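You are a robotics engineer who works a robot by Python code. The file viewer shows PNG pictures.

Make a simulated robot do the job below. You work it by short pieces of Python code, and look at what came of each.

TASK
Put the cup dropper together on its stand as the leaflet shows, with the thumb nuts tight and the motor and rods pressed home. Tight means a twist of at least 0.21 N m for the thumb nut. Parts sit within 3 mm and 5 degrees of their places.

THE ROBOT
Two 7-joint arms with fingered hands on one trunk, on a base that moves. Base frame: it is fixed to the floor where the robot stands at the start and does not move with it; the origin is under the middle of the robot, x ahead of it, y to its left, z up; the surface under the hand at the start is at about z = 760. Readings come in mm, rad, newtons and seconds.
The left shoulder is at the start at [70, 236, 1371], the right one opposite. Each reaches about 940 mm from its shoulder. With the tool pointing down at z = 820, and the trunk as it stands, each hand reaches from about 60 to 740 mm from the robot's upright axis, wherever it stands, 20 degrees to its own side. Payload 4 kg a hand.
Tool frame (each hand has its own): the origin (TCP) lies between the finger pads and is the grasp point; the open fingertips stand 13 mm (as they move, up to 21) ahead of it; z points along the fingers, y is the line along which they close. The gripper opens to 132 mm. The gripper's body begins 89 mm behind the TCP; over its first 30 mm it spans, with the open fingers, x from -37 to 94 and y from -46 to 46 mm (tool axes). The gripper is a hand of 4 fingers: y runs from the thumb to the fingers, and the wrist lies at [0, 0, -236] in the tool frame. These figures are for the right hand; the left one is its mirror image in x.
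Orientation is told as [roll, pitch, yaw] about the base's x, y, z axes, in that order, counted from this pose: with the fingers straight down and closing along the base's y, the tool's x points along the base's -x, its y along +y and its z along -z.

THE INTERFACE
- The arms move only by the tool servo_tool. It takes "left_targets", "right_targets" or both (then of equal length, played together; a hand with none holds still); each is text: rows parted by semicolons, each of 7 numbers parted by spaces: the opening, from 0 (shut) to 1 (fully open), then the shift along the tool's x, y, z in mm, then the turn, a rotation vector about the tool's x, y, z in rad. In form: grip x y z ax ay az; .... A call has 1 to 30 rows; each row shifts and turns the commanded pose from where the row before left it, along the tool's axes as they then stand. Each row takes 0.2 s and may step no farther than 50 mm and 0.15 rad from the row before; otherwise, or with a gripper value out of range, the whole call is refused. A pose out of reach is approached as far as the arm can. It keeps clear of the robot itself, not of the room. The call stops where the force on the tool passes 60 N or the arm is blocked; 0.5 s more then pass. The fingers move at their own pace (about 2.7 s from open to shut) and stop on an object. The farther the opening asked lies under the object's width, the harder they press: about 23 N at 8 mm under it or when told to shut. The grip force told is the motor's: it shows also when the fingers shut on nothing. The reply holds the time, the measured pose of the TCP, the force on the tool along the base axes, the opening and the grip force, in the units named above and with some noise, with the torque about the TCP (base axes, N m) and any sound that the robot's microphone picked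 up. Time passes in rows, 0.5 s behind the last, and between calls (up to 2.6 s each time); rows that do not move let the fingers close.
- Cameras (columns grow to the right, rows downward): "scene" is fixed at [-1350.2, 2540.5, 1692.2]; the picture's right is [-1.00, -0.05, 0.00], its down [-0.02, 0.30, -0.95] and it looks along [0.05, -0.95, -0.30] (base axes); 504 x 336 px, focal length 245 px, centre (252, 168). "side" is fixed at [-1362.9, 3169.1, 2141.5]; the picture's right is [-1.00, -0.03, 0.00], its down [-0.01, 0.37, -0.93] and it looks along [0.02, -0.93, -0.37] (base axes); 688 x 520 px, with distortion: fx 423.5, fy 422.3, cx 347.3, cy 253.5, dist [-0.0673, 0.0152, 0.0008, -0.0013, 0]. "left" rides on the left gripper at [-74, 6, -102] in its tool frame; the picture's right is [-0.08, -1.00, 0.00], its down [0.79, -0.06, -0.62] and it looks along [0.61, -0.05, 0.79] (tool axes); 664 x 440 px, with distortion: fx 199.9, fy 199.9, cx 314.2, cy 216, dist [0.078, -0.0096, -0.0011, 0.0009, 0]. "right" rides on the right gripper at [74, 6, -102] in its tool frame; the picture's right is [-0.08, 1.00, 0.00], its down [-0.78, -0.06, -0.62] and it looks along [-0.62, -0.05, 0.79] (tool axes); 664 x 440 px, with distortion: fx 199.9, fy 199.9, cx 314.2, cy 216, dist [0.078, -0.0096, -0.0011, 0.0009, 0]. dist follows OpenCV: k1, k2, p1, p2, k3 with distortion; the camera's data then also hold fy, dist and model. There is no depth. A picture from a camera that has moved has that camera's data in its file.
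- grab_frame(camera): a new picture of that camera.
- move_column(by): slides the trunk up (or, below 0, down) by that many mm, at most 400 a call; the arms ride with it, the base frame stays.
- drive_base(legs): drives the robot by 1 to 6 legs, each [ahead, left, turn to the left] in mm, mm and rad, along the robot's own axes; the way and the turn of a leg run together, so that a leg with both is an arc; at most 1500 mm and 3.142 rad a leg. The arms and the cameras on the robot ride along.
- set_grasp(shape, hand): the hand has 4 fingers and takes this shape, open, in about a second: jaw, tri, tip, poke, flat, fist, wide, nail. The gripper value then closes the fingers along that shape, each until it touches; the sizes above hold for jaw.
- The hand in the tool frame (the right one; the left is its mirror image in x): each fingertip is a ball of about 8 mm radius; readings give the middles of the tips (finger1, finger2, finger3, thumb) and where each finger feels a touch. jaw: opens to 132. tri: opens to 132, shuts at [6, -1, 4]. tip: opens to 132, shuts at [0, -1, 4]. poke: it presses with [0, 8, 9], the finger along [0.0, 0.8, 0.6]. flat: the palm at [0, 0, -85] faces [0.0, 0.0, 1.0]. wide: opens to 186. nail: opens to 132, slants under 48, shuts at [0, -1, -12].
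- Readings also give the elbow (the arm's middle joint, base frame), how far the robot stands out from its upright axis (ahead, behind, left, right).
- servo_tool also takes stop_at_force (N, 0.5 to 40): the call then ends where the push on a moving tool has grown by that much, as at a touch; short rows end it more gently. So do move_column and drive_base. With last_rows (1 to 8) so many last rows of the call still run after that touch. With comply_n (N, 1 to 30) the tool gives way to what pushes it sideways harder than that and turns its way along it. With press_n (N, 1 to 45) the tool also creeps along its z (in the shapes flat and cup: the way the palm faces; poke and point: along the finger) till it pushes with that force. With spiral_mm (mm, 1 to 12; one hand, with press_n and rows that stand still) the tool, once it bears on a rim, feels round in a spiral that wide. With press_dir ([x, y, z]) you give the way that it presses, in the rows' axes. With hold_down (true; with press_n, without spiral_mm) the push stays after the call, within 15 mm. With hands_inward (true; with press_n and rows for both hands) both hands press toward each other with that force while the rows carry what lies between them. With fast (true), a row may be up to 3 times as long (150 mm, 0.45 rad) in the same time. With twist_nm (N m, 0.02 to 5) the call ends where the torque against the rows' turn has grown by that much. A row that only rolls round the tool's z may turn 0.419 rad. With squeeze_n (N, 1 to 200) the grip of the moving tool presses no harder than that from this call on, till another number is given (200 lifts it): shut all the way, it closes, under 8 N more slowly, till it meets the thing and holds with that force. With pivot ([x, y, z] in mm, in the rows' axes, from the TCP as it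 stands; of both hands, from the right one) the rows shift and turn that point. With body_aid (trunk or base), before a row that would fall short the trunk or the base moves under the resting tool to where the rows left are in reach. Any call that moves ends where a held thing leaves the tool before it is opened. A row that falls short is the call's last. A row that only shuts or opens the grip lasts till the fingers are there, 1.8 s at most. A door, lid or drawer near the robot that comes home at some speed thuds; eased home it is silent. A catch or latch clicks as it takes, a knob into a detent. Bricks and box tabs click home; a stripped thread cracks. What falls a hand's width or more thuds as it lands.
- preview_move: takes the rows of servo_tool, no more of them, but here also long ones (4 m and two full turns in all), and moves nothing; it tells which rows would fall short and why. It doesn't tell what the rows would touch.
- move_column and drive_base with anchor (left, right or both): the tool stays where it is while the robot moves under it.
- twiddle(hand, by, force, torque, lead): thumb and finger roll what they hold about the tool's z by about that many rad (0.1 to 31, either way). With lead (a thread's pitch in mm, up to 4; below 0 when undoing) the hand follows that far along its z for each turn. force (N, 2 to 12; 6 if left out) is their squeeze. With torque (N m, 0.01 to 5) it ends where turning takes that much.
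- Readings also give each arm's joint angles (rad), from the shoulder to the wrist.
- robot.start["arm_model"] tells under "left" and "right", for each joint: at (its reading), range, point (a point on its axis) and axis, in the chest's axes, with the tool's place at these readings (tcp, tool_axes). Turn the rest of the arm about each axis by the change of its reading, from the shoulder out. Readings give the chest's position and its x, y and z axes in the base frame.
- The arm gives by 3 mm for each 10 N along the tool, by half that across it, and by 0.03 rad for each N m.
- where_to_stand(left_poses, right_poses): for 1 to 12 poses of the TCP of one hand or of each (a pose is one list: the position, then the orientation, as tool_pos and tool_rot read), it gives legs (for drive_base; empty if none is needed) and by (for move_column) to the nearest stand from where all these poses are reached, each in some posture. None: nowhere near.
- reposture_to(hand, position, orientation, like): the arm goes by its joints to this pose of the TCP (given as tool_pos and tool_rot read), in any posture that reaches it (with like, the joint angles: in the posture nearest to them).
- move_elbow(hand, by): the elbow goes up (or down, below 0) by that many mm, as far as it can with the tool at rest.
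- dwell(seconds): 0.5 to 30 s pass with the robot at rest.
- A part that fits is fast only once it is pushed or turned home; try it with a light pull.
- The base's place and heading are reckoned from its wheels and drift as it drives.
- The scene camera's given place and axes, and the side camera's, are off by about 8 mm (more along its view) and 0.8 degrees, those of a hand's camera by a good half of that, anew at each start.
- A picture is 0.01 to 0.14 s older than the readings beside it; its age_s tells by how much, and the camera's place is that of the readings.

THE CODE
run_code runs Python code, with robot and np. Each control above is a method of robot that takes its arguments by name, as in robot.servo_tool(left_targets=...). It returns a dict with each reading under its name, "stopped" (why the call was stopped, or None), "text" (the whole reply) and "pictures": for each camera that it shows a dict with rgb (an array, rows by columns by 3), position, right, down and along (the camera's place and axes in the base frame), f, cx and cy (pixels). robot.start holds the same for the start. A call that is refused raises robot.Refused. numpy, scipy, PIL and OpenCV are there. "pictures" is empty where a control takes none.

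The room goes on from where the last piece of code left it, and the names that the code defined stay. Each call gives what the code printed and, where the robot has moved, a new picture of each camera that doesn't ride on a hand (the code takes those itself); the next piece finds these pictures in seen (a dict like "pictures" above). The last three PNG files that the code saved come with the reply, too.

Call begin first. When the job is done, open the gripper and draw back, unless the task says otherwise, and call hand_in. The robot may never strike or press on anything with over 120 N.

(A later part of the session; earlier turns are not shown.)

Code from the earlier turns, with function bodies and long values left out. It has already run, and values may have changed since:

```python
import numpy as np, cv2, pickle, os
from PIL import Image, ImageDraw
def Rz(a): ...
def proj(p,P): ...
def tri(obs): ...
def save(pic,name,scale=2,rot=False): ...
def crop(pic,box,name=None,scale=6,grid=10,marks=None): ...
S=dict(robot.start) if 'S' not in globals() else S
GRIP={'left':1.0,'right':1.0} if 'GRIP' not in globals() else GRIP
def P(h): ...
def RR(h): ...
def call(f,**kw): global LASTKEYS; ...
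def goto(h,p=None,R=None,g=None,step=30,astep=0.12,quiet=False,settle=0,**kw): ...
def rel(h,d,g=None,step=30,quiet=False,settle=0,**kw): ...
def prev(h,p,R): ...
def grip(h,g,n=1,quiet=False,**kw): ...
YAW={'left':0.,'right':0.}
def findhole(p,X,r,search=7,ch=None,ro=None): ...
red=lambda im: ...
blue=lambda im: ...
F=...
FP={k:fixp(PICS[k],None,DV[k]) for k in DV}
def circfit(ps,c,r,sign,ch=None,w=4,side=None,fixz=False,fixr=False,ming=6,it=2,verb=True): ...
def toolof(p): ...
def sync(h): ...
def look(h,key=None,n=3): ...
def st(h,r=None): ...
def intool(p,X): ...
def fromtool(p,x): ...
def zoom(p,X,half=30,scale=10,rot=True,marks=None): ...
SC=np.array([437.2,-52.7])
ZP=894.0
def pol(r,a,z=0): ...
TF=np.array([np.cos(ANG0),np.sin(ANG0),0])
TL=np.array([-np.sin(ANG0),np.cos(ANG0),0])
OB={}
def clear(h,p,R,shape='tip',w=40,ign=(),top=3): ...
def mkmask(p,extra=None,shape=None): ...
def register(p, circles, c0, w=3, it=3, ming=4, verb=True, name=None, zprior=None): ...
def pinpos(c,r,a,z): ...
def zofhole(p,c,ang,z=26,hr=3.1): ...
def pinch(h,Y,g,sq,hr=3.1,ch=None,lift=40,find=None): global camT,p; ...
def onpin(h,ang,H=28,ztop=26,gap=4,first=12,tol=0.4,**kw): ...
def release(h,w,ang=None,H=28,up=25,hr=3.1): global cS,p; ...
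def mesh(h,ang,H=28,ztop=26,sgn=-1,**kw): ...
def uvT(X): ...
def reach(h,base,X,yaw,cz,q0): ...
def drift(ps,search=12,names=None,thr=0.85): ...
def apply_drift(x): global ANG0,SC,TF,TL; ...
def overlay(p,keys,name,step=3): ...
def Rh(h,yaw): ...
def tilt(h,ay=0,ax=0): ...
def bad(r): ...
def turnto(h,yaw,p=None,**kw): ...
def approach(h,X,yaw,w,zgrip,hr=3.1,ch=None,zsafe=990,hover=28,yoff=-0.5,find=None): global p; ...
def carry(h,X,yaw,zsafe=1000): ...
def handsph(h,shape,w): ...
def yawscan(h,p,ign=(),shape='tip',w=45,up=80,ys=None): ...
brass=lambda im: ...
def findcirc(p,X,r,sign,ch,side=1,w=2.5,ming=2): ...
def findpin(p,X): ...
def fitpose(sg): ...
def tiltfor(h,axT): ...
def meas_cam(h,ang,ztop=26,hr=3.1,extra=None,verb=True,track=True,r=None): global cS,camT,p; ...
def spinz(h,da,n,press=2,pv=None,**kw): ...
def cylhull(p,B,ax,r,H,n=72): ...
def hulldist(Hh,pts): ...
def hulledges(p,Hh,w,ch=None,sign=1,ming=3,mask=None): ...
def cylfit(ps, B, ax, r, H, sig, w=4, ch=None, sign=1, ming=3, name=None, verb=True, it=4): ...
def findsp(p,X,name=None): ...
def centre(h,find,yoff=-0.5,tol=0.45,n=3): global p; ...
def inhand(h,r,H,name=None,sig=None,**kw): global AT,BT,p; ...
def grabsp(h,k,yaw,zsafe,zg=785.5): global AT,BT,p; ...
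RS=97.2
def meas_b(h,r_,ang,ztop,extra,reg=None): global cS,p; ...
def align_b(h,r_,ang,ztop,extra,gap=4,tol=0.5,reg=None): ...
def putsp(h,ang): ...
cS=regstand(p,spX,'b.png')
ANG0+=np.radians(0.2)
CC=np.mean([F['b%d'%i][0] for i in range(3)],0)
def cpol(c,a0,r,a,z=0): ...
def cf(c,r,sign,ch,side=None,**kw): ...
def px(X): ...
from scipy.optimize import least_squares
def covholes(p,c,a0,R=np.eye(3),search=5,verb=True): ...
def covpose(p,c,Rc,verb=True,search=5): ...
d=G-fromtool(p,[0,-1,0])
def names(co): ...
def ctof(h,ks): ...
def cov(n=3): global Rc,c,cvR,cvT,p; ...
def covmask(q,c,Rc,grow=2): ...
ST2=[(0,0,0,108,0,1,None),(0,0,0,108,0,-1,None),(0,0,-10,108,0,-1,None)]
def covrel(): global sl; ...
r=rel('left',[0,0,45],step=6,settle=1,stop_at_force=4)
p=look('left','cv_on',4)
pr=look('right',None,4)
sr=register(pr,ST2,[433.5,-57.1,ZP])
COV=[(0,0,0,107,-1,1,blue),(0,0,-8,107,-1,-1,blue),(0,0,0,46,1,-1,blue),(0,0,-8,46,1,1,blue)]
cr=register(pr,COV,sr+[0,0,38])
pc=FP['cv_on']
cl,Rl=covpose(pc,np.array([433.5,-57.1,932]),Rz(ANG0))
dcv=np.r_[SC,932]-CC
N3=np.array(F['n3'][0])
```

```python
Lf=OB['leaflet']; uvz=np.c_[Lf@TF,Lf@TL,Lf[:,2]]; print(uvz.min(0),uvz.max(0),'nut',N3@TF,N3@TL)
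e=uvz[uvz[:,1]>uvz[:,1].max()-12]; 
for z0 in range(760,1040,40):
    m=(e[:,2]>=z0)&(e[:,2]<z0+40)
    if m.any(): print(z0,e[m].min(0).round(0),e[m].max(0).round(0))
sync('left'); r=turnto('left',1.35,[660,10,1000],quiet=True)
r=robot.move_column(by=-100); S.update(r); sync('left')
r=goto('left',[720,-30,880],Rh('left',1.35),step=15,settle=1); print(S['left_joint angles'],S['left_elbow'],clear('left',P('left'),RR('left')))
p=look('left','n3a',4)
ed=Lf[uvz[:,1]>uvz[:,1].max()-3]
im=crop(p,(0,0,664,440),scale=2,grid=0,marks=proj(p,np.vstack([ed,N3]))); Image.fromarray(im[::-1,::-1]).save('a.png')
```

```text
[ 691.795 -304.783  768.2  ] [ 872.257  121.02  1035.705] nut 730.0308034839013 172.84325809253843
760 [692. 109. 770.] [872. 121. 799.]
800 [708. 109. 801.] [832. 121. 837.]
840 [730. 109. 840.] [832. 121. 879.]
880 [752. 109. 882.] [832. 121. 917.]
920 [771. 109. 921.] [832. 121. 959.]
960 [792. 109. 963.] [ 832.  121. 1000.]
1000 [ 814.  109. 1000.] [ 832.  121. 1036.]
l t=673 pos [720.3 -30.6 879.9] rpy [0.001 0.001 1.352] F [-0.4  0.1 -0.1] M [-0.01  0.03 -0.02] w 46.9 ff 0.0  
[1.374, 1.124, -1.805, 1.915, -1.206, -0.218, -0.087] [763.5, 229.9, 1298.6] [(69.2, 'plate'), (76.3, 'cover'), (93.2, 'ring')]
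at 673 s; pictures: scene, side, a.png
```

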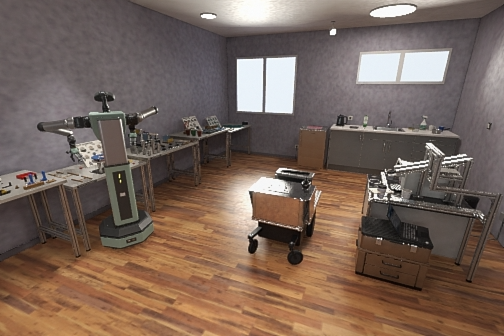

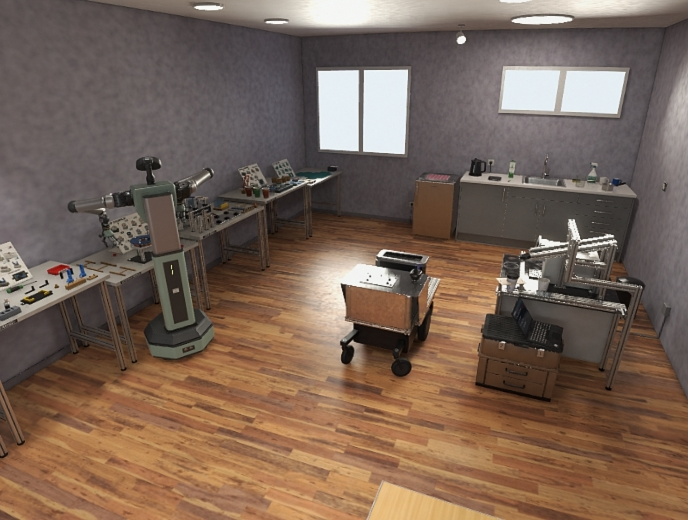

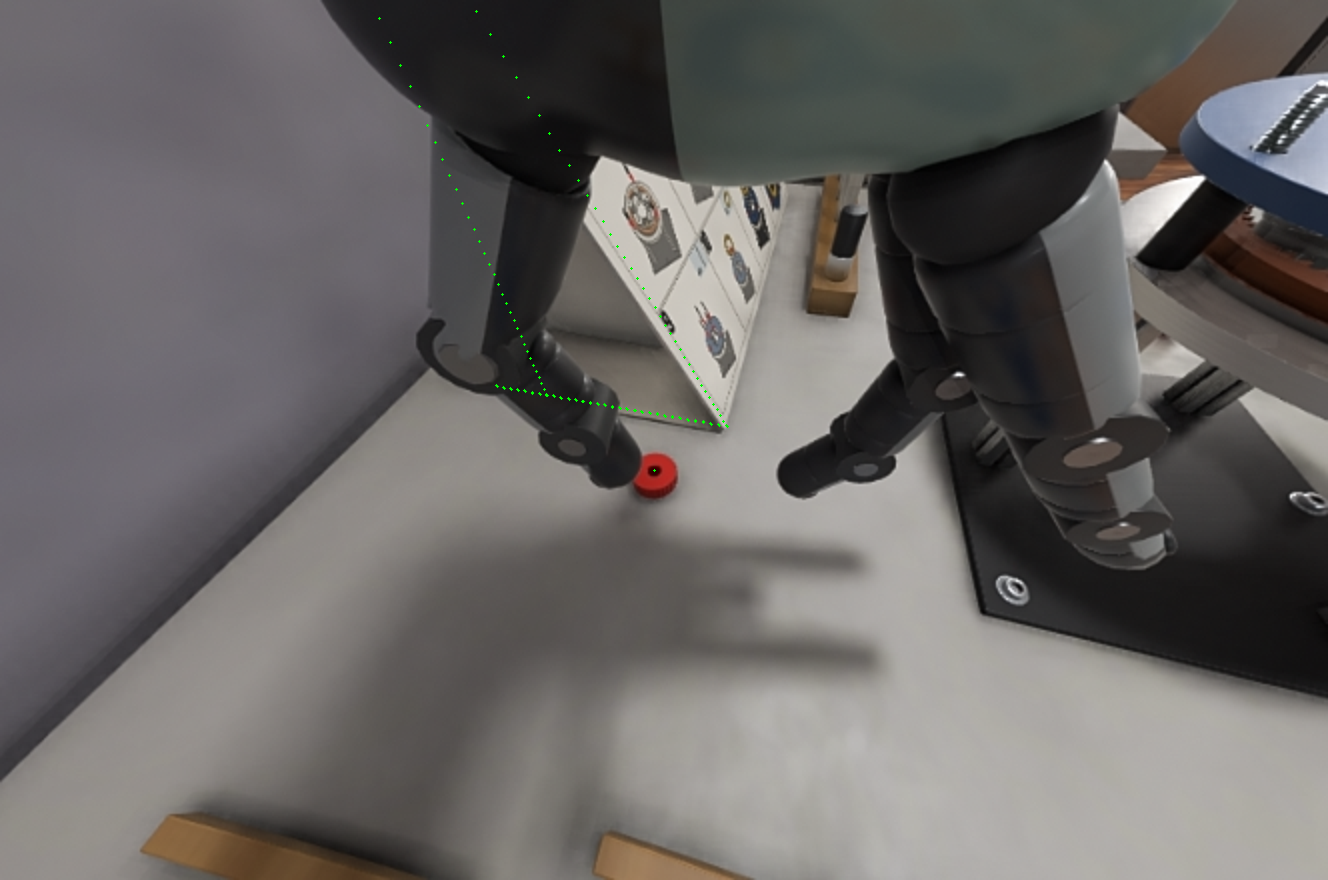

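```python
YN=1.45; A_=N3+30*TL+[0,0,35]
for f_ in np.linspace(0,1,5): print(clear('left',P('left')*(1-f_)+A_*f_,Rh('left',YN),'tip',46,('n3',),2),end=' ')
print(); prev('left',N3,Rh('left',YN))
r=goto('left',A_,Rh('left',YN),step=12,settle=1,stop_at_force=4); YAW['left']=YN
p=look('left','n3b',5); save(p,'a.png',rot=True)
Y,q,_=findhole(p,N3,4,6,red); print(Y,q)
a_=np.linspace(0,2*np.pi,36)
ringp=lambda X,r,z=0: np.array(X)+np.c_[r*np.cos(a_),r*np.sin(a_),z+0*a_]
Image.fromarray(zoom(p,Y-[0,0,5],28,16,marks=np.vstack([ringp(Y,15),ringp(Y,15,-10)[::2],ringp(Y,4)[::3]]))).save('b.png')
```

```text
[(69.3, 'plate'), (76.3, 'cover')] [(77.3, 'plate'), (90.7, 'leaflet')] [(74.5, 'leaflet'), (88.8, 'plate')] [(60.1, 'leaflet'), (103.1, 'plate')] [(47.9, 'leaflet'), (113.6, 'leg0')] 
every row is in reach
left fingertips at the last pose, as now bent (base frame): [[646.0, -68.0, 784.0], [714.0, -99.0, 769.0], [639.0, -113.0, 787.0], [777.0, -107.0, 771.0]]
l t=677 pos [754.5 -74.8 809.3] rpy [-0.002  0.004  1.45 ] F [ 0.  -0.6  0.2] M [ 0.02 -0.02 -0.02] w 46.9 ff 0.0  
[ 743.447 -101.512  774.645] 0.925216
at 677 s; pictures: scene, side, a.png, b.png
```

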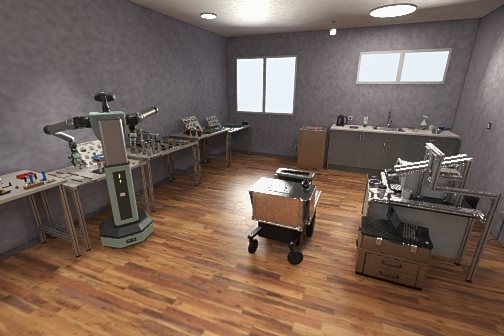

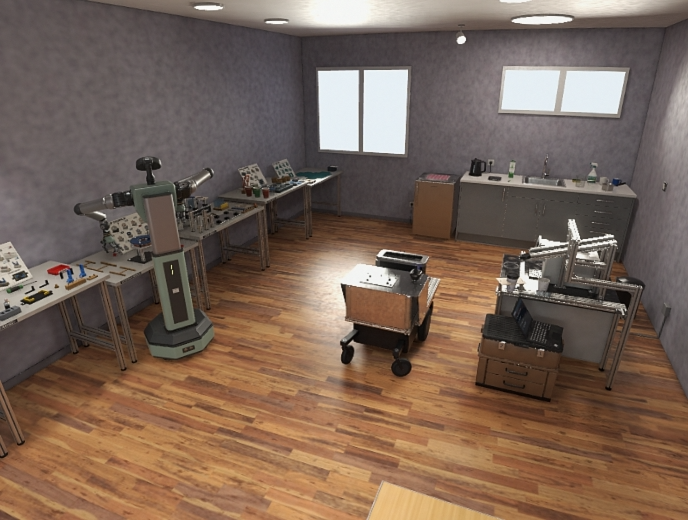

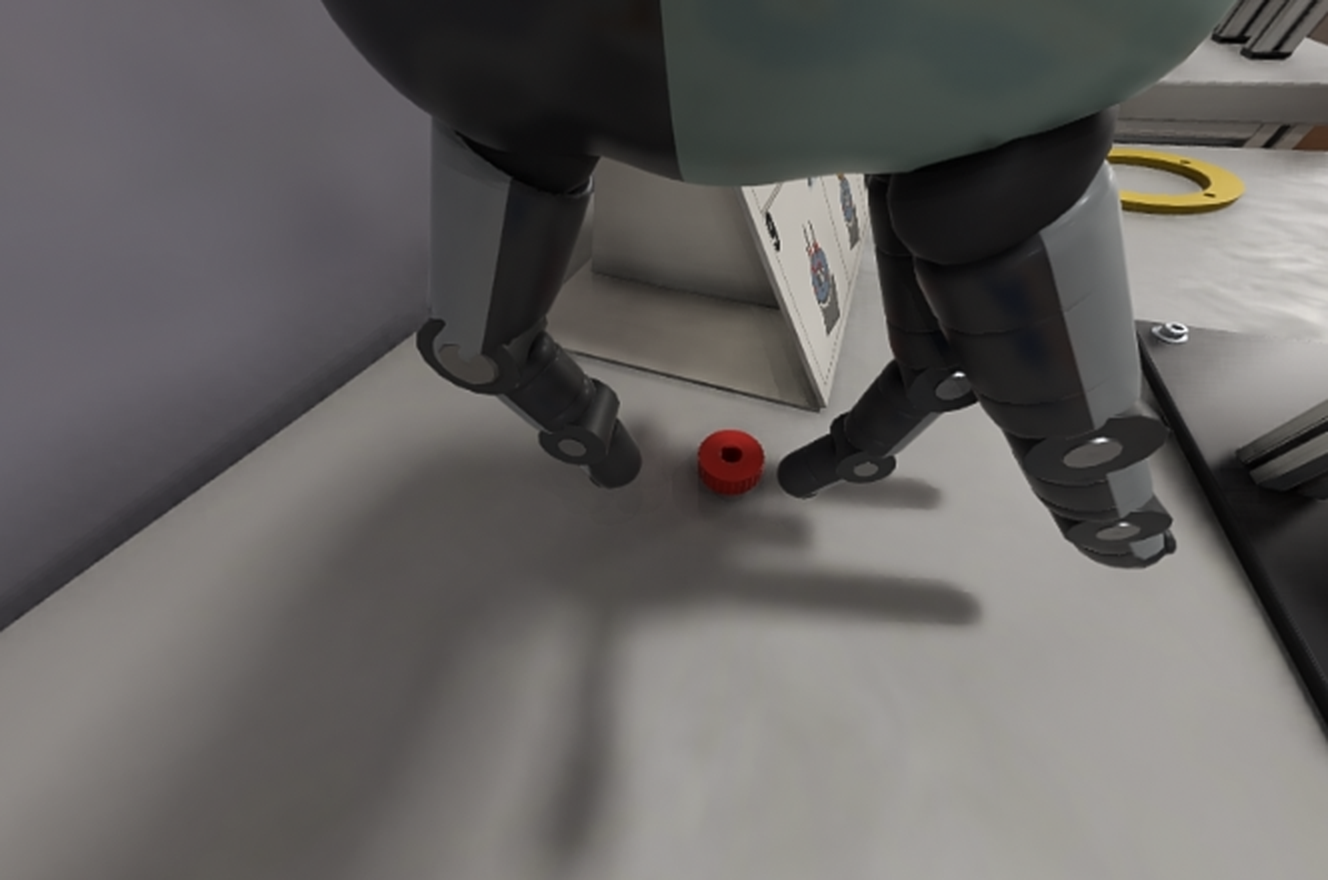

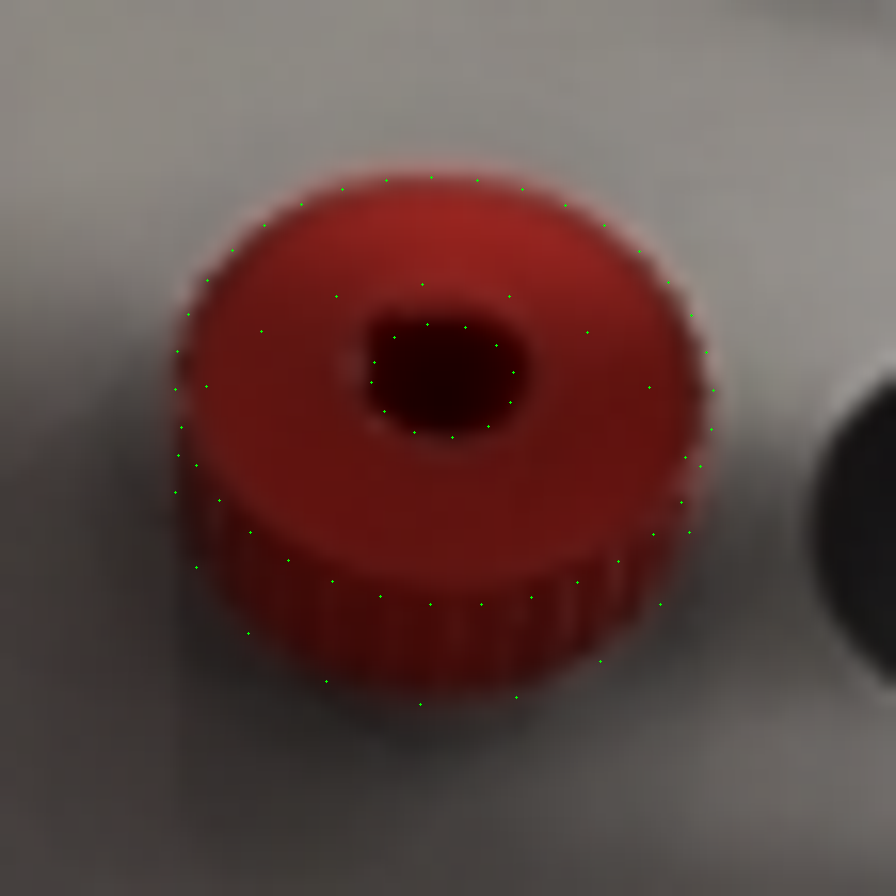

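```python
qs=[FP['n3a'],FP['n3b']]
for q_ in qs: q_['mask']=None
print(cylfit([qs[1]],Y-[0,0,10],[0,0,1],15,10,[3,3,.01,.001,.001,1,2],w=2.5,ch=red,sign=-1,ming=2))
def findnut(p,X):
    Y,q,_=findhole(p,X,4.3,6,red,ro=9); return Y,q
print(tri(qs,[proj(q_,findnut(q_,Y)[0])[0] for q_ in qs]) if True else '')
d=Y-fromtool(p,[0,-0.5,4.5]); d[2]=0
r=rel('left',d+[0,0,-10],step=6,stop_at_force=3,settle=1)
p=look('left','n3c',4); Y,q=findnut(p,Y); print(Y,q)
d=Y-fromtool(p,[0,-0.5,4.5]); d[2]=Y[2]+1.0-P('left')[2]; print(d)
r=rel('left',d,step=4,stop_at_force=3,settle=1)
p=look('left','n3d',4); Y,q=findnut(p,Y); print(Y,q,intool(p,Y)); save(p,'a.png',rot=True)
for k_ in['n3b','n3c','n3d']:
    q_=FP[k_]; mkmask(q_); cylfit([q_],findnut(q_,Y)[0]-[0,0,10],[0,0,1],14.9,10.5,[3,3,3,.001,.001,.01,2],w=2.5,ch=red,sign=-1,ming=2,name='b.png')
```

```text
cyl B [ 742.39 -103.32  764.65] axis [-0.  0.  1.] r 15.01 H 10.03 n [106] med px 0.39
(array([ 742.389, -103.319,  764.645]), array([-0.,  0.,  1.]), np.float64(15.009574339166592), np.float64(10.0295200054268))
Traceback (most recent call last):
  File "code128", line 6, in <module>
    print(tri(qs,[proj(q_,findnut(q_,Y)[0])[0] for q_ in qs]) if True else '')
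          ~~~^^^^^^^^^^^^^^^^^^^^^^^^^^^^^^^^^^^^^^^^^^^^^^^^
TypeError: tri() takes 1 positional argument but 2 were given
at 677 s; pictures: none, as the robot has not moved
```

```python
def findnut(p,X,fixz=True,name=None,verb=False):
    mkmask(p)
    B,ax,r_,H_=cylfit([p],np.array(X)-[0,0,10],[0,0,1],15,10,[3,3,.01 if fixz else 3,.001,.001,.01,.01 if not fixz else 1],w=3,ch=red,sign=-1,ming=2,verb=verb,name=name)
    return B+[0,0,H_],1.0
Y,q=findnut(p,Y)
d=Y-fromtool(p,[0,-0.5,4.5]); d[2]=0
r=rel('left',d+[0,0,-10],step=6,stop_at_force=3,settle=1)
p=look('left','n3c',4); Y,q=findnut(p,Y); print(Y,findhole(p,Y,4.3,4,red,ro=9)[:2])
d=Y-fromtool(p,[0,-0.5,4.5]); d[2]=Y[2]+1.0-P('left')[2]; print(d)
r=rel('left',d,step=4,stop_at_force=3,settle=1)
p=look('left','n3d',4); Y,q=findnut(p,Y); print(Y,q,intool(p,Y),findhole(p,Y,4.3,4,red,ro=9)[:2]); save(p,'a.png',rot=True)
for k_ in['n3b','n3c','n3d']:
    print(findnut(FP[k_],Y,False,'b.png',True))
```

```text
l t=679 pos [ 740.9 -104.2  799.6] rpy [-0.002  0.004  1.45 ] F [ 0.   0.8 -0.6] M [0.   0.01 0.01] w 46.9 ff 0.0  
[ 742.901 -102.594  774.019] (array([ 743.287, -102.486,  774.019]), np.float32(0.98660856))
[  1.161   1.902 -24.613]
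l t=681 pos [ 742.5 -102.   774.7] rpy [-0.002  0.004  1.45 ] F [ 0.  -0.1  0.6] M [-0.01  0.04  0.02] w 46.9 ff 0.0  {'left_touch': [None, [-1.7, 29.4, 14.2], None, None]}
[ 744.024 -101.636  773.521] 1.0 [-0.559 -1.504 -0.617] (array([ 743.932, -101.393,  773.521]), np.float32(0.98500735))
cyl B [ 741.62 -114.05  747.87] axis [0. 0. 1.] r 15.00 H 10.00 n [96] med px 0.18
(array([ 741.617, -114.048,  757.874]), 1.0)
cyl B [ 743.54 -105.9   758.63] axis [-0.  0.  1.] r 15.00 H 10.00 n [123] med px 0.40
(array([ 743.545, -105.896,  768.629]), 1.0)
cyl B [ 744.31 -103.44  761.13] axis [0. 0. 1.] r 15.00 H 10.00 n [141] med px 0.51
(array([ 744.312, -103.444,  771.127]), 1.0)
at 681 s; pictures: scene, side, a.png, b.png
```

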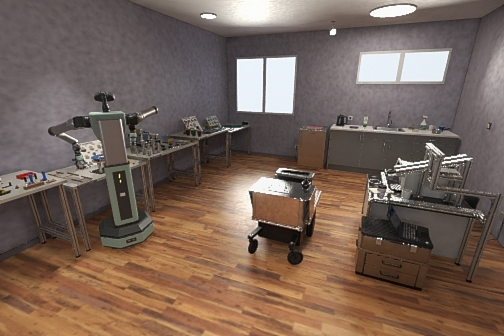

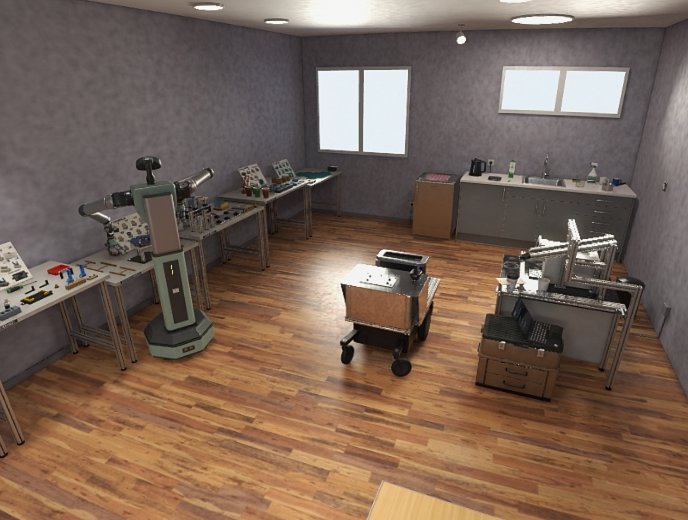

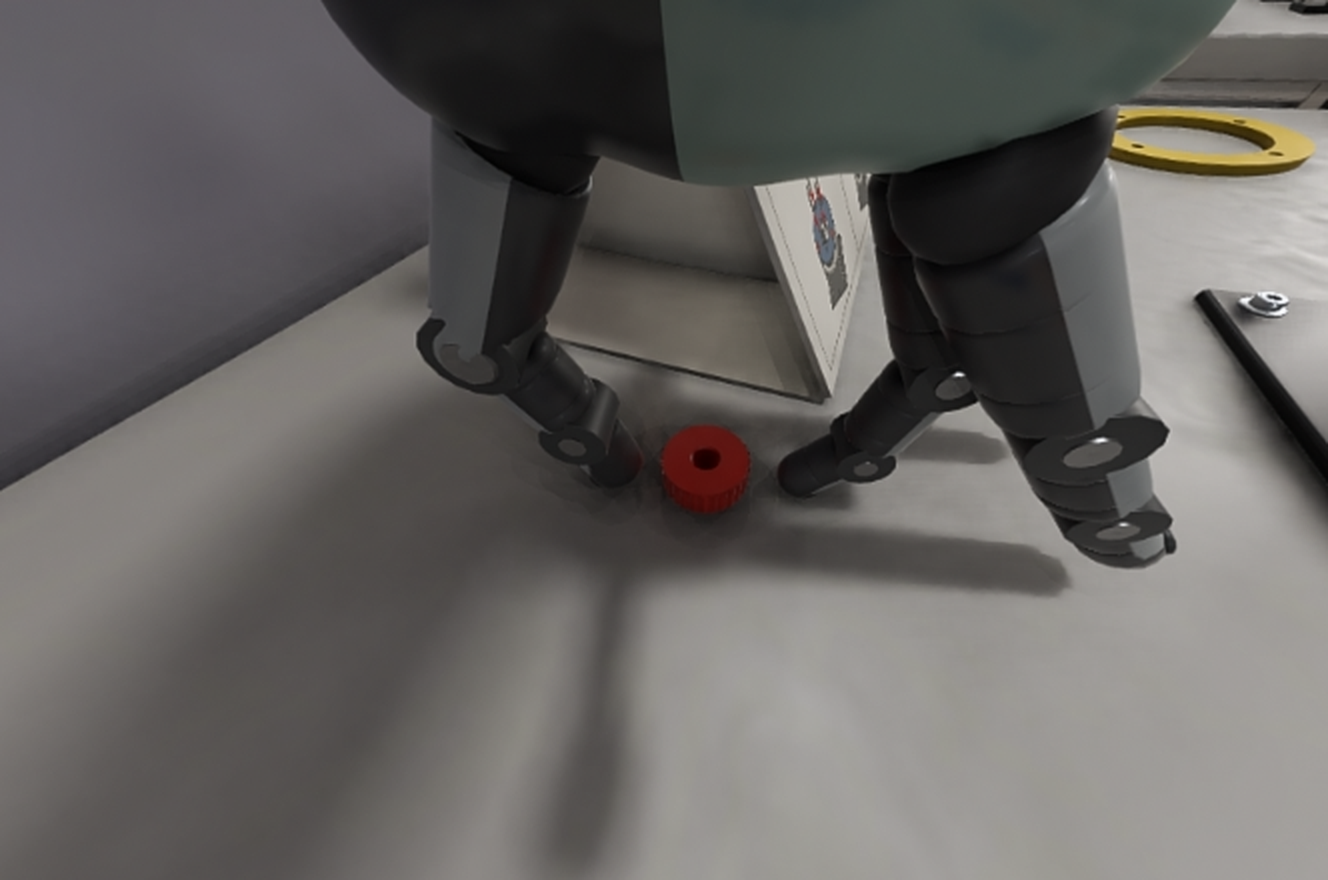

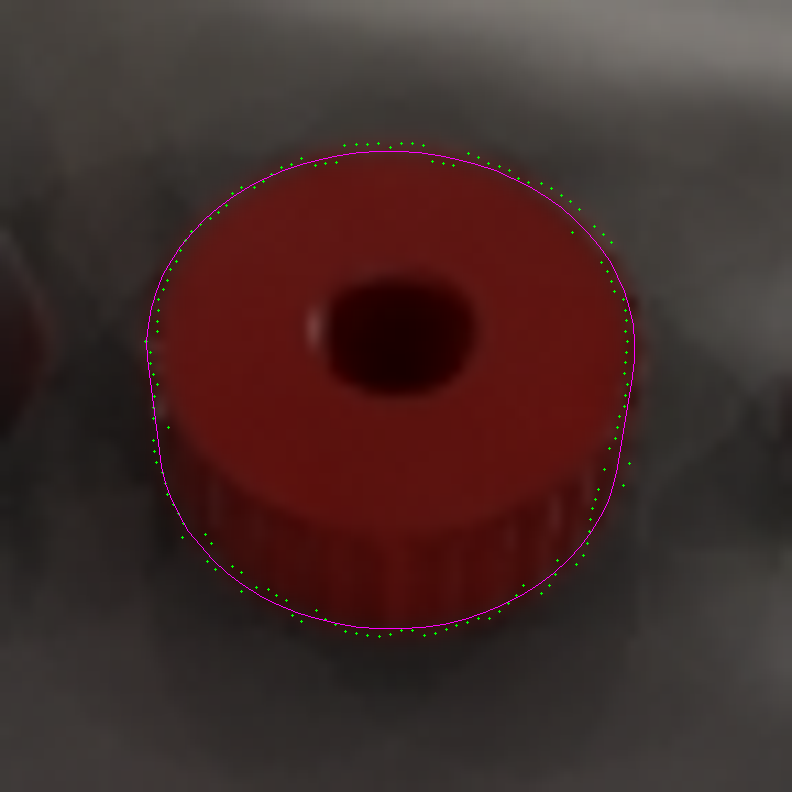

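```python
def nuth(p,X):
    Y,q,_=findhole(p,X,4.3,5,red,ro=9); return Y,q
Yt=fromtool(p,[-1.5,-1.5,-1.6]); Y,q=nuth(p,Yt); print(intool(p,Y))
d=Y-fromtool(p,[0,-0.5,4.5]); d[2]=2.0
r=rel('left',d,settle=2); p=look('left'); Y,q=nuth(p,Y); print(intool(p,Y),q)
grip('left',0.1,2,squeeze_n=8)
p=look('left'); Y,q=nuth(p,Y); nT=intool(p,Y); print('gripped',nT,q,S['left_fingertips'])
r=rel('left',[0,0,10],step=4,settle=1); r=rel('left',TL*35+[0,0,25],step=10,settle=1)
p=look('left',None,5); Y,q=nuth(p,fromtool(p,nT)); nT=intool(p,Y); print('lifted',nT,q)
Image.fromarray(zoom(p,Y-[0,0,5],36,12,marks=np.vstack([ringp(Y,14.5),ringp(Y,14.5,-10)[::2],ringp(Y,4.3)[::3]]))).save('b.png')
```

```text
[-1.516 -1.353 -1.601]
l t=681 pos [ 744.2 -102.3  775.8] rpy [-0.002  0.004  1.45 ] F [-0.3  0.7 -0.5] M [ 0.02 -0.02  0.  ] w 46.9 ff 0.0  {'left_mean force': [-0.07, 0.07, 0.38]}
[0.145 0.174 0.4  ] 0.9823266
l t=683 pos [ 743.8 -102.1  775.8] rpy [-0.002  0.004  1.45 ] F [ 0.5  0.3 -1.1] M [-0.02 -0.01  0.01] w 25.9 ff 7.9  {'left_touch': [None, [0.6, 13.2, 3.8], None, [-1.1, -14.0, 3.3]], 'left_mean force': [0.11, 0.04, 0.12]}
gripped [0.523 0.    0.492] 0.97997504 [[-22.9, 90.4, -2.2], [0.0, 18.6, 4.3], [23.1, 90.0, -1.7], [0.4, -20.8, 2.8]]
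l t=684 pos [ 743.7 -101.3  785.7] rpy [-0.002  0.004  1.45 ] F [-0.7  0.2 -0.3] M [ 0.02 -0.04  0.02] w 25.8 ff 7.4  {'left_touch': [None, [0.1, 12.5, 4.4], None, [-0.8, -14.8, 3.6]]}
l t=685 pos [756.2 -67.9 812. ] rpy [-0.002  0.006  1.45 ] F [-0.2 -1.   0.2] M [0.02 0.   0.02] w 25.8 ff 7.8  {'left_touch': [None, [-0.4, 12.0, 4.3], None, [-1.0, -14.0, 2.6]]}
lifted [0.644 0.006 0.493] 0.9822668
at 685 s; pictures: scene, side, b.png
```

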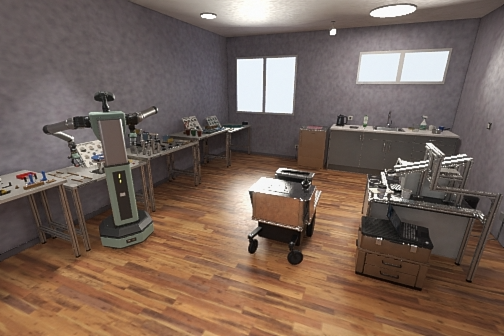

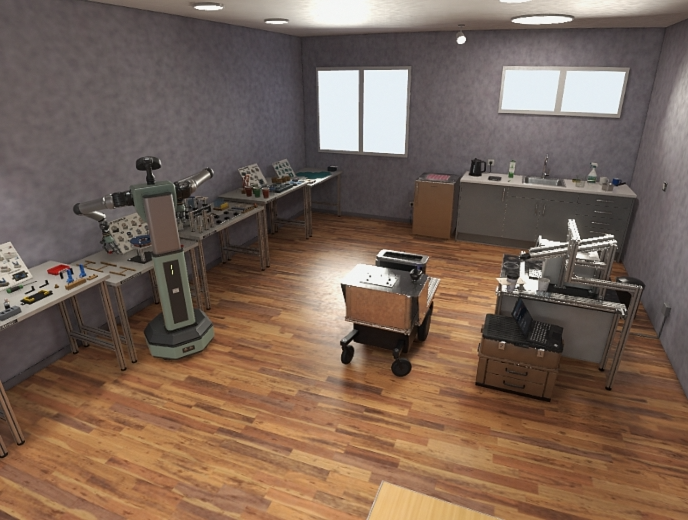

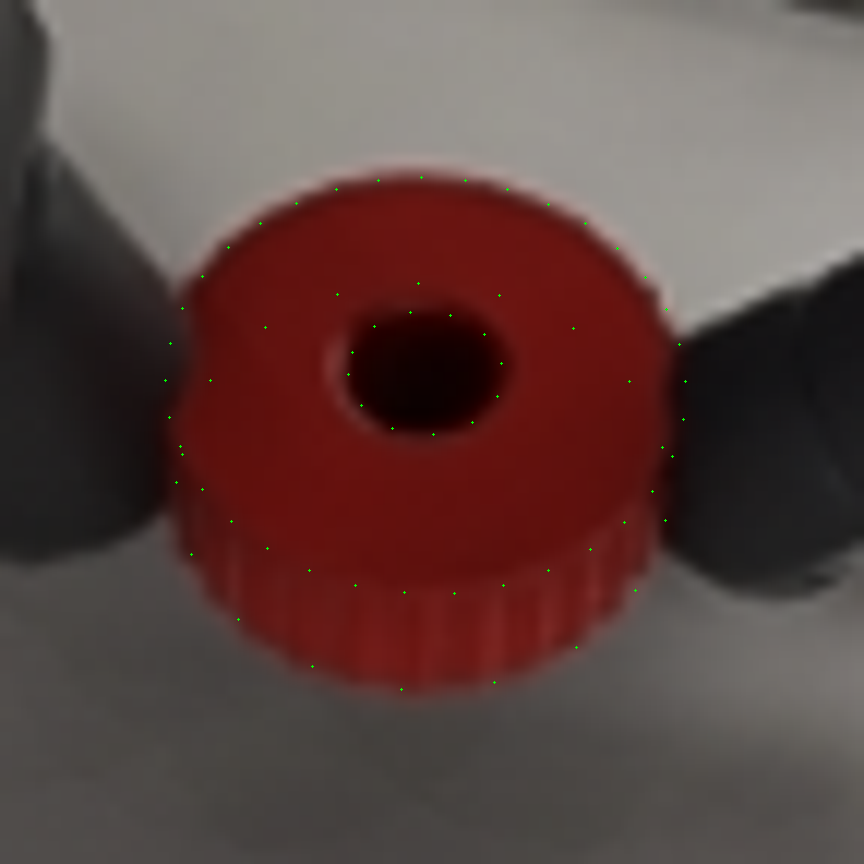

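```python
COV=[(0,0,38,107.8,-1,1,blue),(0,0,30,107.8,-1,-1,blue),(0,0,38,46.2,1,-1,blue),(0,0,30,46.2,1,1,blue)]
def regcov(p,extra=None,name=None,**kw):
    mkmask(p,extra); return register(p,COV,[SC[0]+1,SC[1]+1,ZP],name=name,**kw)
def nutX(nT): return np.array([[nT[0],nT[1],nT[2]+z,17] for z in(0,5,10)])
BT=nT+[0,0,16]
sync('left'); r=goto('left',[730,-20,900],step=20,quiet=True)
r=robot.move_column(by=100); S.update(r); sync('left')
X=pol(RS,0,ZP+53.5+20)-Rh('left',YN)@BT; print(X); prev('left',X,Rh('left',YN)); prev('left',X-[0,0,36],Rh('left',YN))
r=goto('left',[X[0],X[1],1000],Rh('left',YN),step=22,quiet=True); sync('left'); r=goto('left',X,Rh('left',YN),step=8,settle=1)
print(S['left_joint angles'])
d=meas_b('left',RS,0,53.5,nutX(nT),regcov); regcov(p,nutX(nT),name='a.png')
T_=pinpos(cS,RS,0,53.5)
Image.fromarray(zoom(p,T_,40,11,marks=np.vstack([ringp(T_,3)[::3],ringp(T_,4.6,-15.5)[::3],fromtool(p,nT)]))).save('b.png')
```

```text
[523.371 -92.074 983.993]
every row is in reach
left fingertips at the last pose, as now bent (base frame): [[438.0, -59.0, 985.0], [505.0, -90.0, 980.0], [443.0, -106.0, 980.0], [545.0, -95.0, 981.0]]
every row is in reach
left fingertips at the last pose, as now bent (base frame): [[438.0, -59.0, 949.0], [505.0, -90.0, 944.0], [443.0, -106.0, 944.0], [545.0, -95.0, 945.0]]
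l t=693 pos [522.6 -93.1 982.2] rpy [ 0.001 -0.007  1.442] F [1.  0.4 1.3] M [-0.01  0.01  0.03] w 25.8 ff 8.3  {'left_touch': [None, [-0.5, 13.2, 4.4], None, [0.1, -13.7, 2.6]]}
[1.477, 0.625, -1.983, 2.157, -1.22, -0.316, 0.738]
target - bottom [  1.37   0.23 -19.83] c [433.5 -56.7 893.5] rpy [-0.002 -0.009  1.442]
reg [433.49 -56.69 893.54] n [57, 33, 43] med 0.38
at 693 s; pictures: scene, side, a.png, b.png
```

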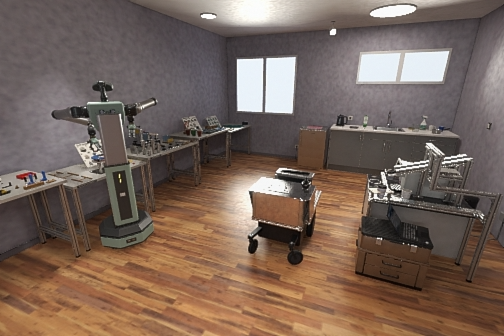

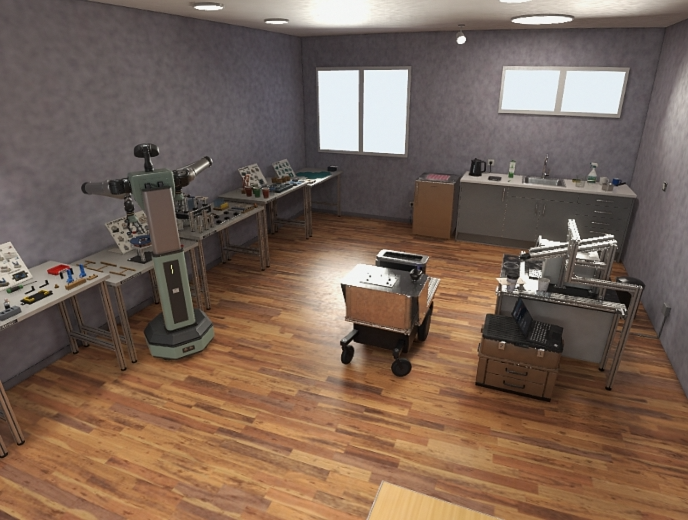

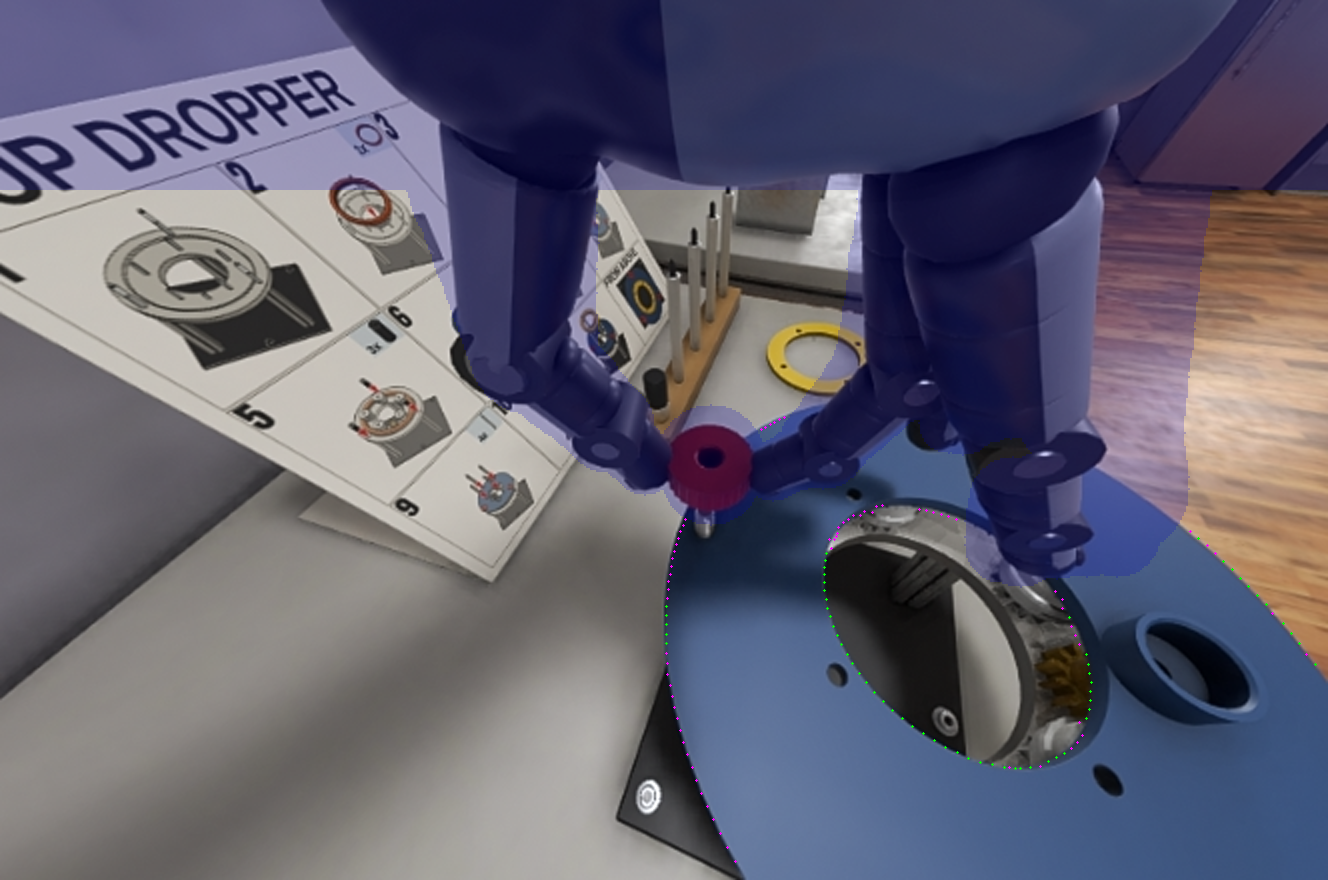

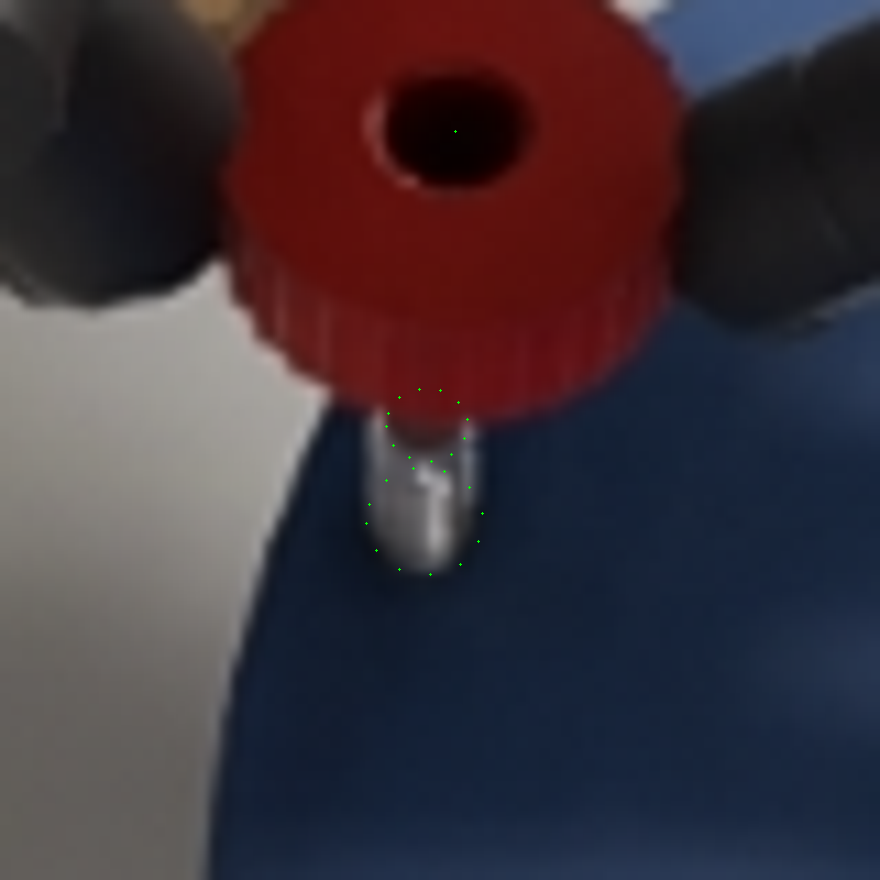

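```python
for rr_ in (107.5,108):
    COV2=[(0,0,38,rr_,0,1,None),(0,0,30,rr_,0,-1,None),(0,0,38,46,0,-1,None),(0,0,38,46,0,1,None)]
    mkmask(p,nutX(nT)); register(p,COV2,[SC[0]+1,SC[1]+1,ZP],w=2)
    q_=FP['cv_on']; register(q_,COV2,[SC[0],SC[1],ZP],w=2)
HO=[(53.1,45,3),(53.1,135,3),(53.1,225,3),(53.1,315,3)]
p['mask'][:]=False
o=covholes(p,cS+[0,0,38],ANG0); print([(e[2],round(e[3],2)) for e in o])
L=np.array([e[0] for e in o]); U=np.array([e[1] for e in o])
s=least_squares(lambda x:(proj(p,L@Rz(x[3]).T+x[:3])-U).ravel(),np.r_[cS+[0,0,38],ANG0]); print(s.x,np.degrees(s.x[3]),s.fun.round(2))
```

```text
reg [434.22 -56.55 894.17] n [58, 33, 43] med 0.11
reg [432.62 -58.05 894.56] n [139, 26, 34, 41] med 0.13
reg [433.82 -56.71 893.55] n [58, 33, 43] med 0.12
reg [432.17 -57.99 893.92] n [138, 25, 34, 41] med 0.13
[((53.1, 45), np.float32(0.97)), ((53.1, 135), np.float32(0.98)), ((53.1, 315), np.float32(0.9))]
[433.701 -56.769 931.802  -0.369] -21.12590868244812 [ 0.16  0.14 -0.15  0.06  0.03 -0.29]
at 693 s; pictures: none, as the robot has not moved
```

```python
COV=[(0,0,38,108,0,1,None),(0,0,30,108,0,-1,None),(0,0,38,46,0,-1,None),(0,0,38,46,0,1,None)]
ANG0=np.radians(-21.05)
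def regcov(p,extra=None,name=None,**kw):
    mkmask(p,extra); x=register(p,[(0,0,38,107.8,-1,1,blue),(0,0,30,107.8,-1,-1,blue),(0,0,38,46.2,1,-1,blue),(0,0,30,46.2,1,1,blue)],[SC[0]+1,SC[1]+1,ZP],w=4,verb=False)
    return register(p,COV,x,name=name,w=1.8,**kw)
sync('left'); goto('left',P('left'),Rh('left',YN),quiet=True,settle=1)
d=align_b('left',RS,0,53.5,nutX(nT),gap=3,tol=0.45,reg=regcov)
r=rel('left',[d[0]*.5,d[1]*.5,d[2]-8],step=1,stop_at_force=2)
d=meas_b('left',RS,0,53.5,nutX(nT),regcov); Y,q=nuth(p,fromtool(p,nT)); print(intool(p,Y),q)
Image.fromarray(zoom(p,Y-[0,0,12],44,10)).save('b.png')
```

```text
target - bottom [  1.43  -0.47 -19.29] c [432.7 -57.6 893.9] rpy [0.007 0.002 1.453]
target - bottom [-0.24 -0.49 -2.76] c [432.8 -56.7 892.9] rpy [0.007 0.001 1.453]
target - bottom [-0.52 -0.42 -2.98] c [432.7 -56.7 892.9] rpy [0.007 0.001 1.453]
target - bottom [ 0.22  0.85 -3.49] c [433.4 -58.2 893. ] rpy [0.006 0.002 1.452]
target - bottom [ 0.02 -0.1  -2.72] c [432.8 -57.5 893.7] rpy [0.006 0.002 1.452]
l t=700 pos [525.2 -91.6 955.4] rpy [0.007 0.001 1.452] F [-0.1 -0.3 -0.1] M [ 0.   -0.03 -0.03] w 25.7 ff 8.6  {'left_touch': [None, [-0.2, 13.8, 4.9], None, [0.3, -14.5, 3.0]]}
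target - bottom [-0.18 -0.25  8.04] c [433.2 -58.5 893.2] rpy [0.007 0.    1.452]
[0.799 0.676 0.497] 0.98354167
at 700 s; pictures: scene, side, b.png
```

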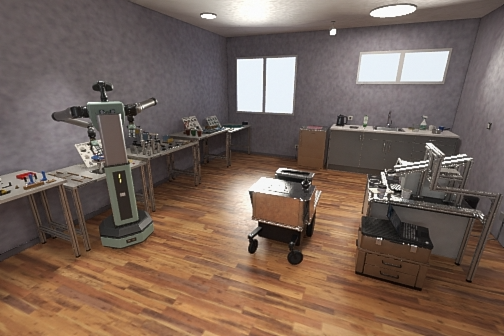

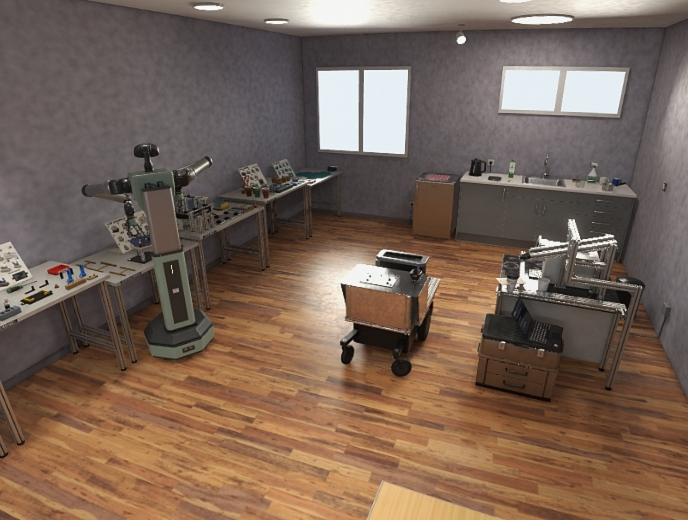

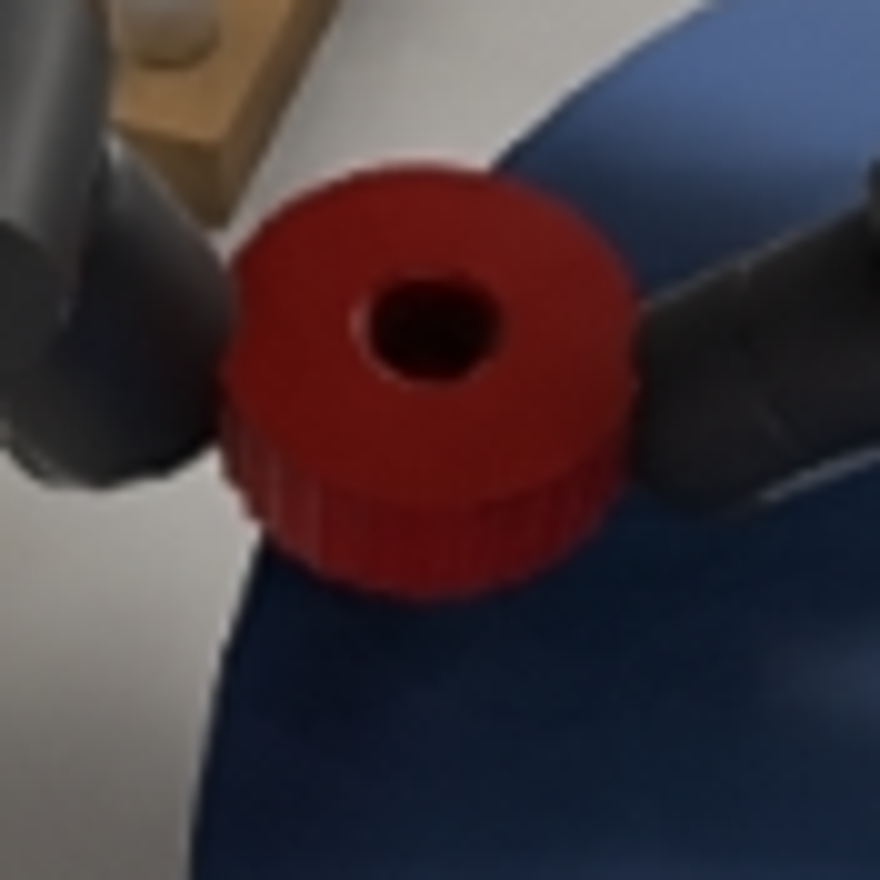

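```python
r=rel('left',[0,0,-8],step=0.7,stop_at_force=2)
nT=intool(p,Y); BT=nT+[0,0,16]
def nutstate(h,ang,name='b.png'):
    global p,cS,Y,nT
    p=look(h); cS=regcov(p,nutX(nT),verb=False)
    # nut top height from its hole, which lies on the stud's axis
    A=pinpos(cS,RS,ang,38); Y,q=nuth(p,fromtool(p,nT)); d=Y-p['position']; 
    t=((A-p['position'])[:2]@d[:2])/(d[:2]@d[:2]); Z=p['position']+t*d
    print('nut top over cover (on axis) %.2f'%(Z[2]-A[2]),'side %.2f'%np.linalg.norm((Z-A)[:2]),'| TCP over cover %.2f'%(p['tool'][0][2]-A[2]),'| stud axis in tool',intool(p,[A[0],A[1],Z[2]]).round(2),'q %.2f'%q)
    if name: Image.fromarray(zoom(p,Y-[0,0,8],44,10)).save(name)
    return Z[2]-A[2]
nutstate('left',0)
```

```text
l t=702 pos [525.4 -91.3 953. ] rpy [0.007 0.001 1.452] F [-0.8 -0.6 -1.1] M [-0.01  0.04  0.01] w 25.7 ff 8.4 | STOP: stopped in row 5 (left hand): the force on the tool changed by as much as was asked; the commanded pose now li {'left_touch': [None, [-0.1, 14.4, 4.7], None, [0.0, -13.8, 3.3]]}
nut top over cover (on axis) 20.18 side 0.35 | TCP over cover 20.85 | stud axis in tool [1.09 0.31 0.68] q 0.98
at 702 s; pictures: scene, side, b.png
```

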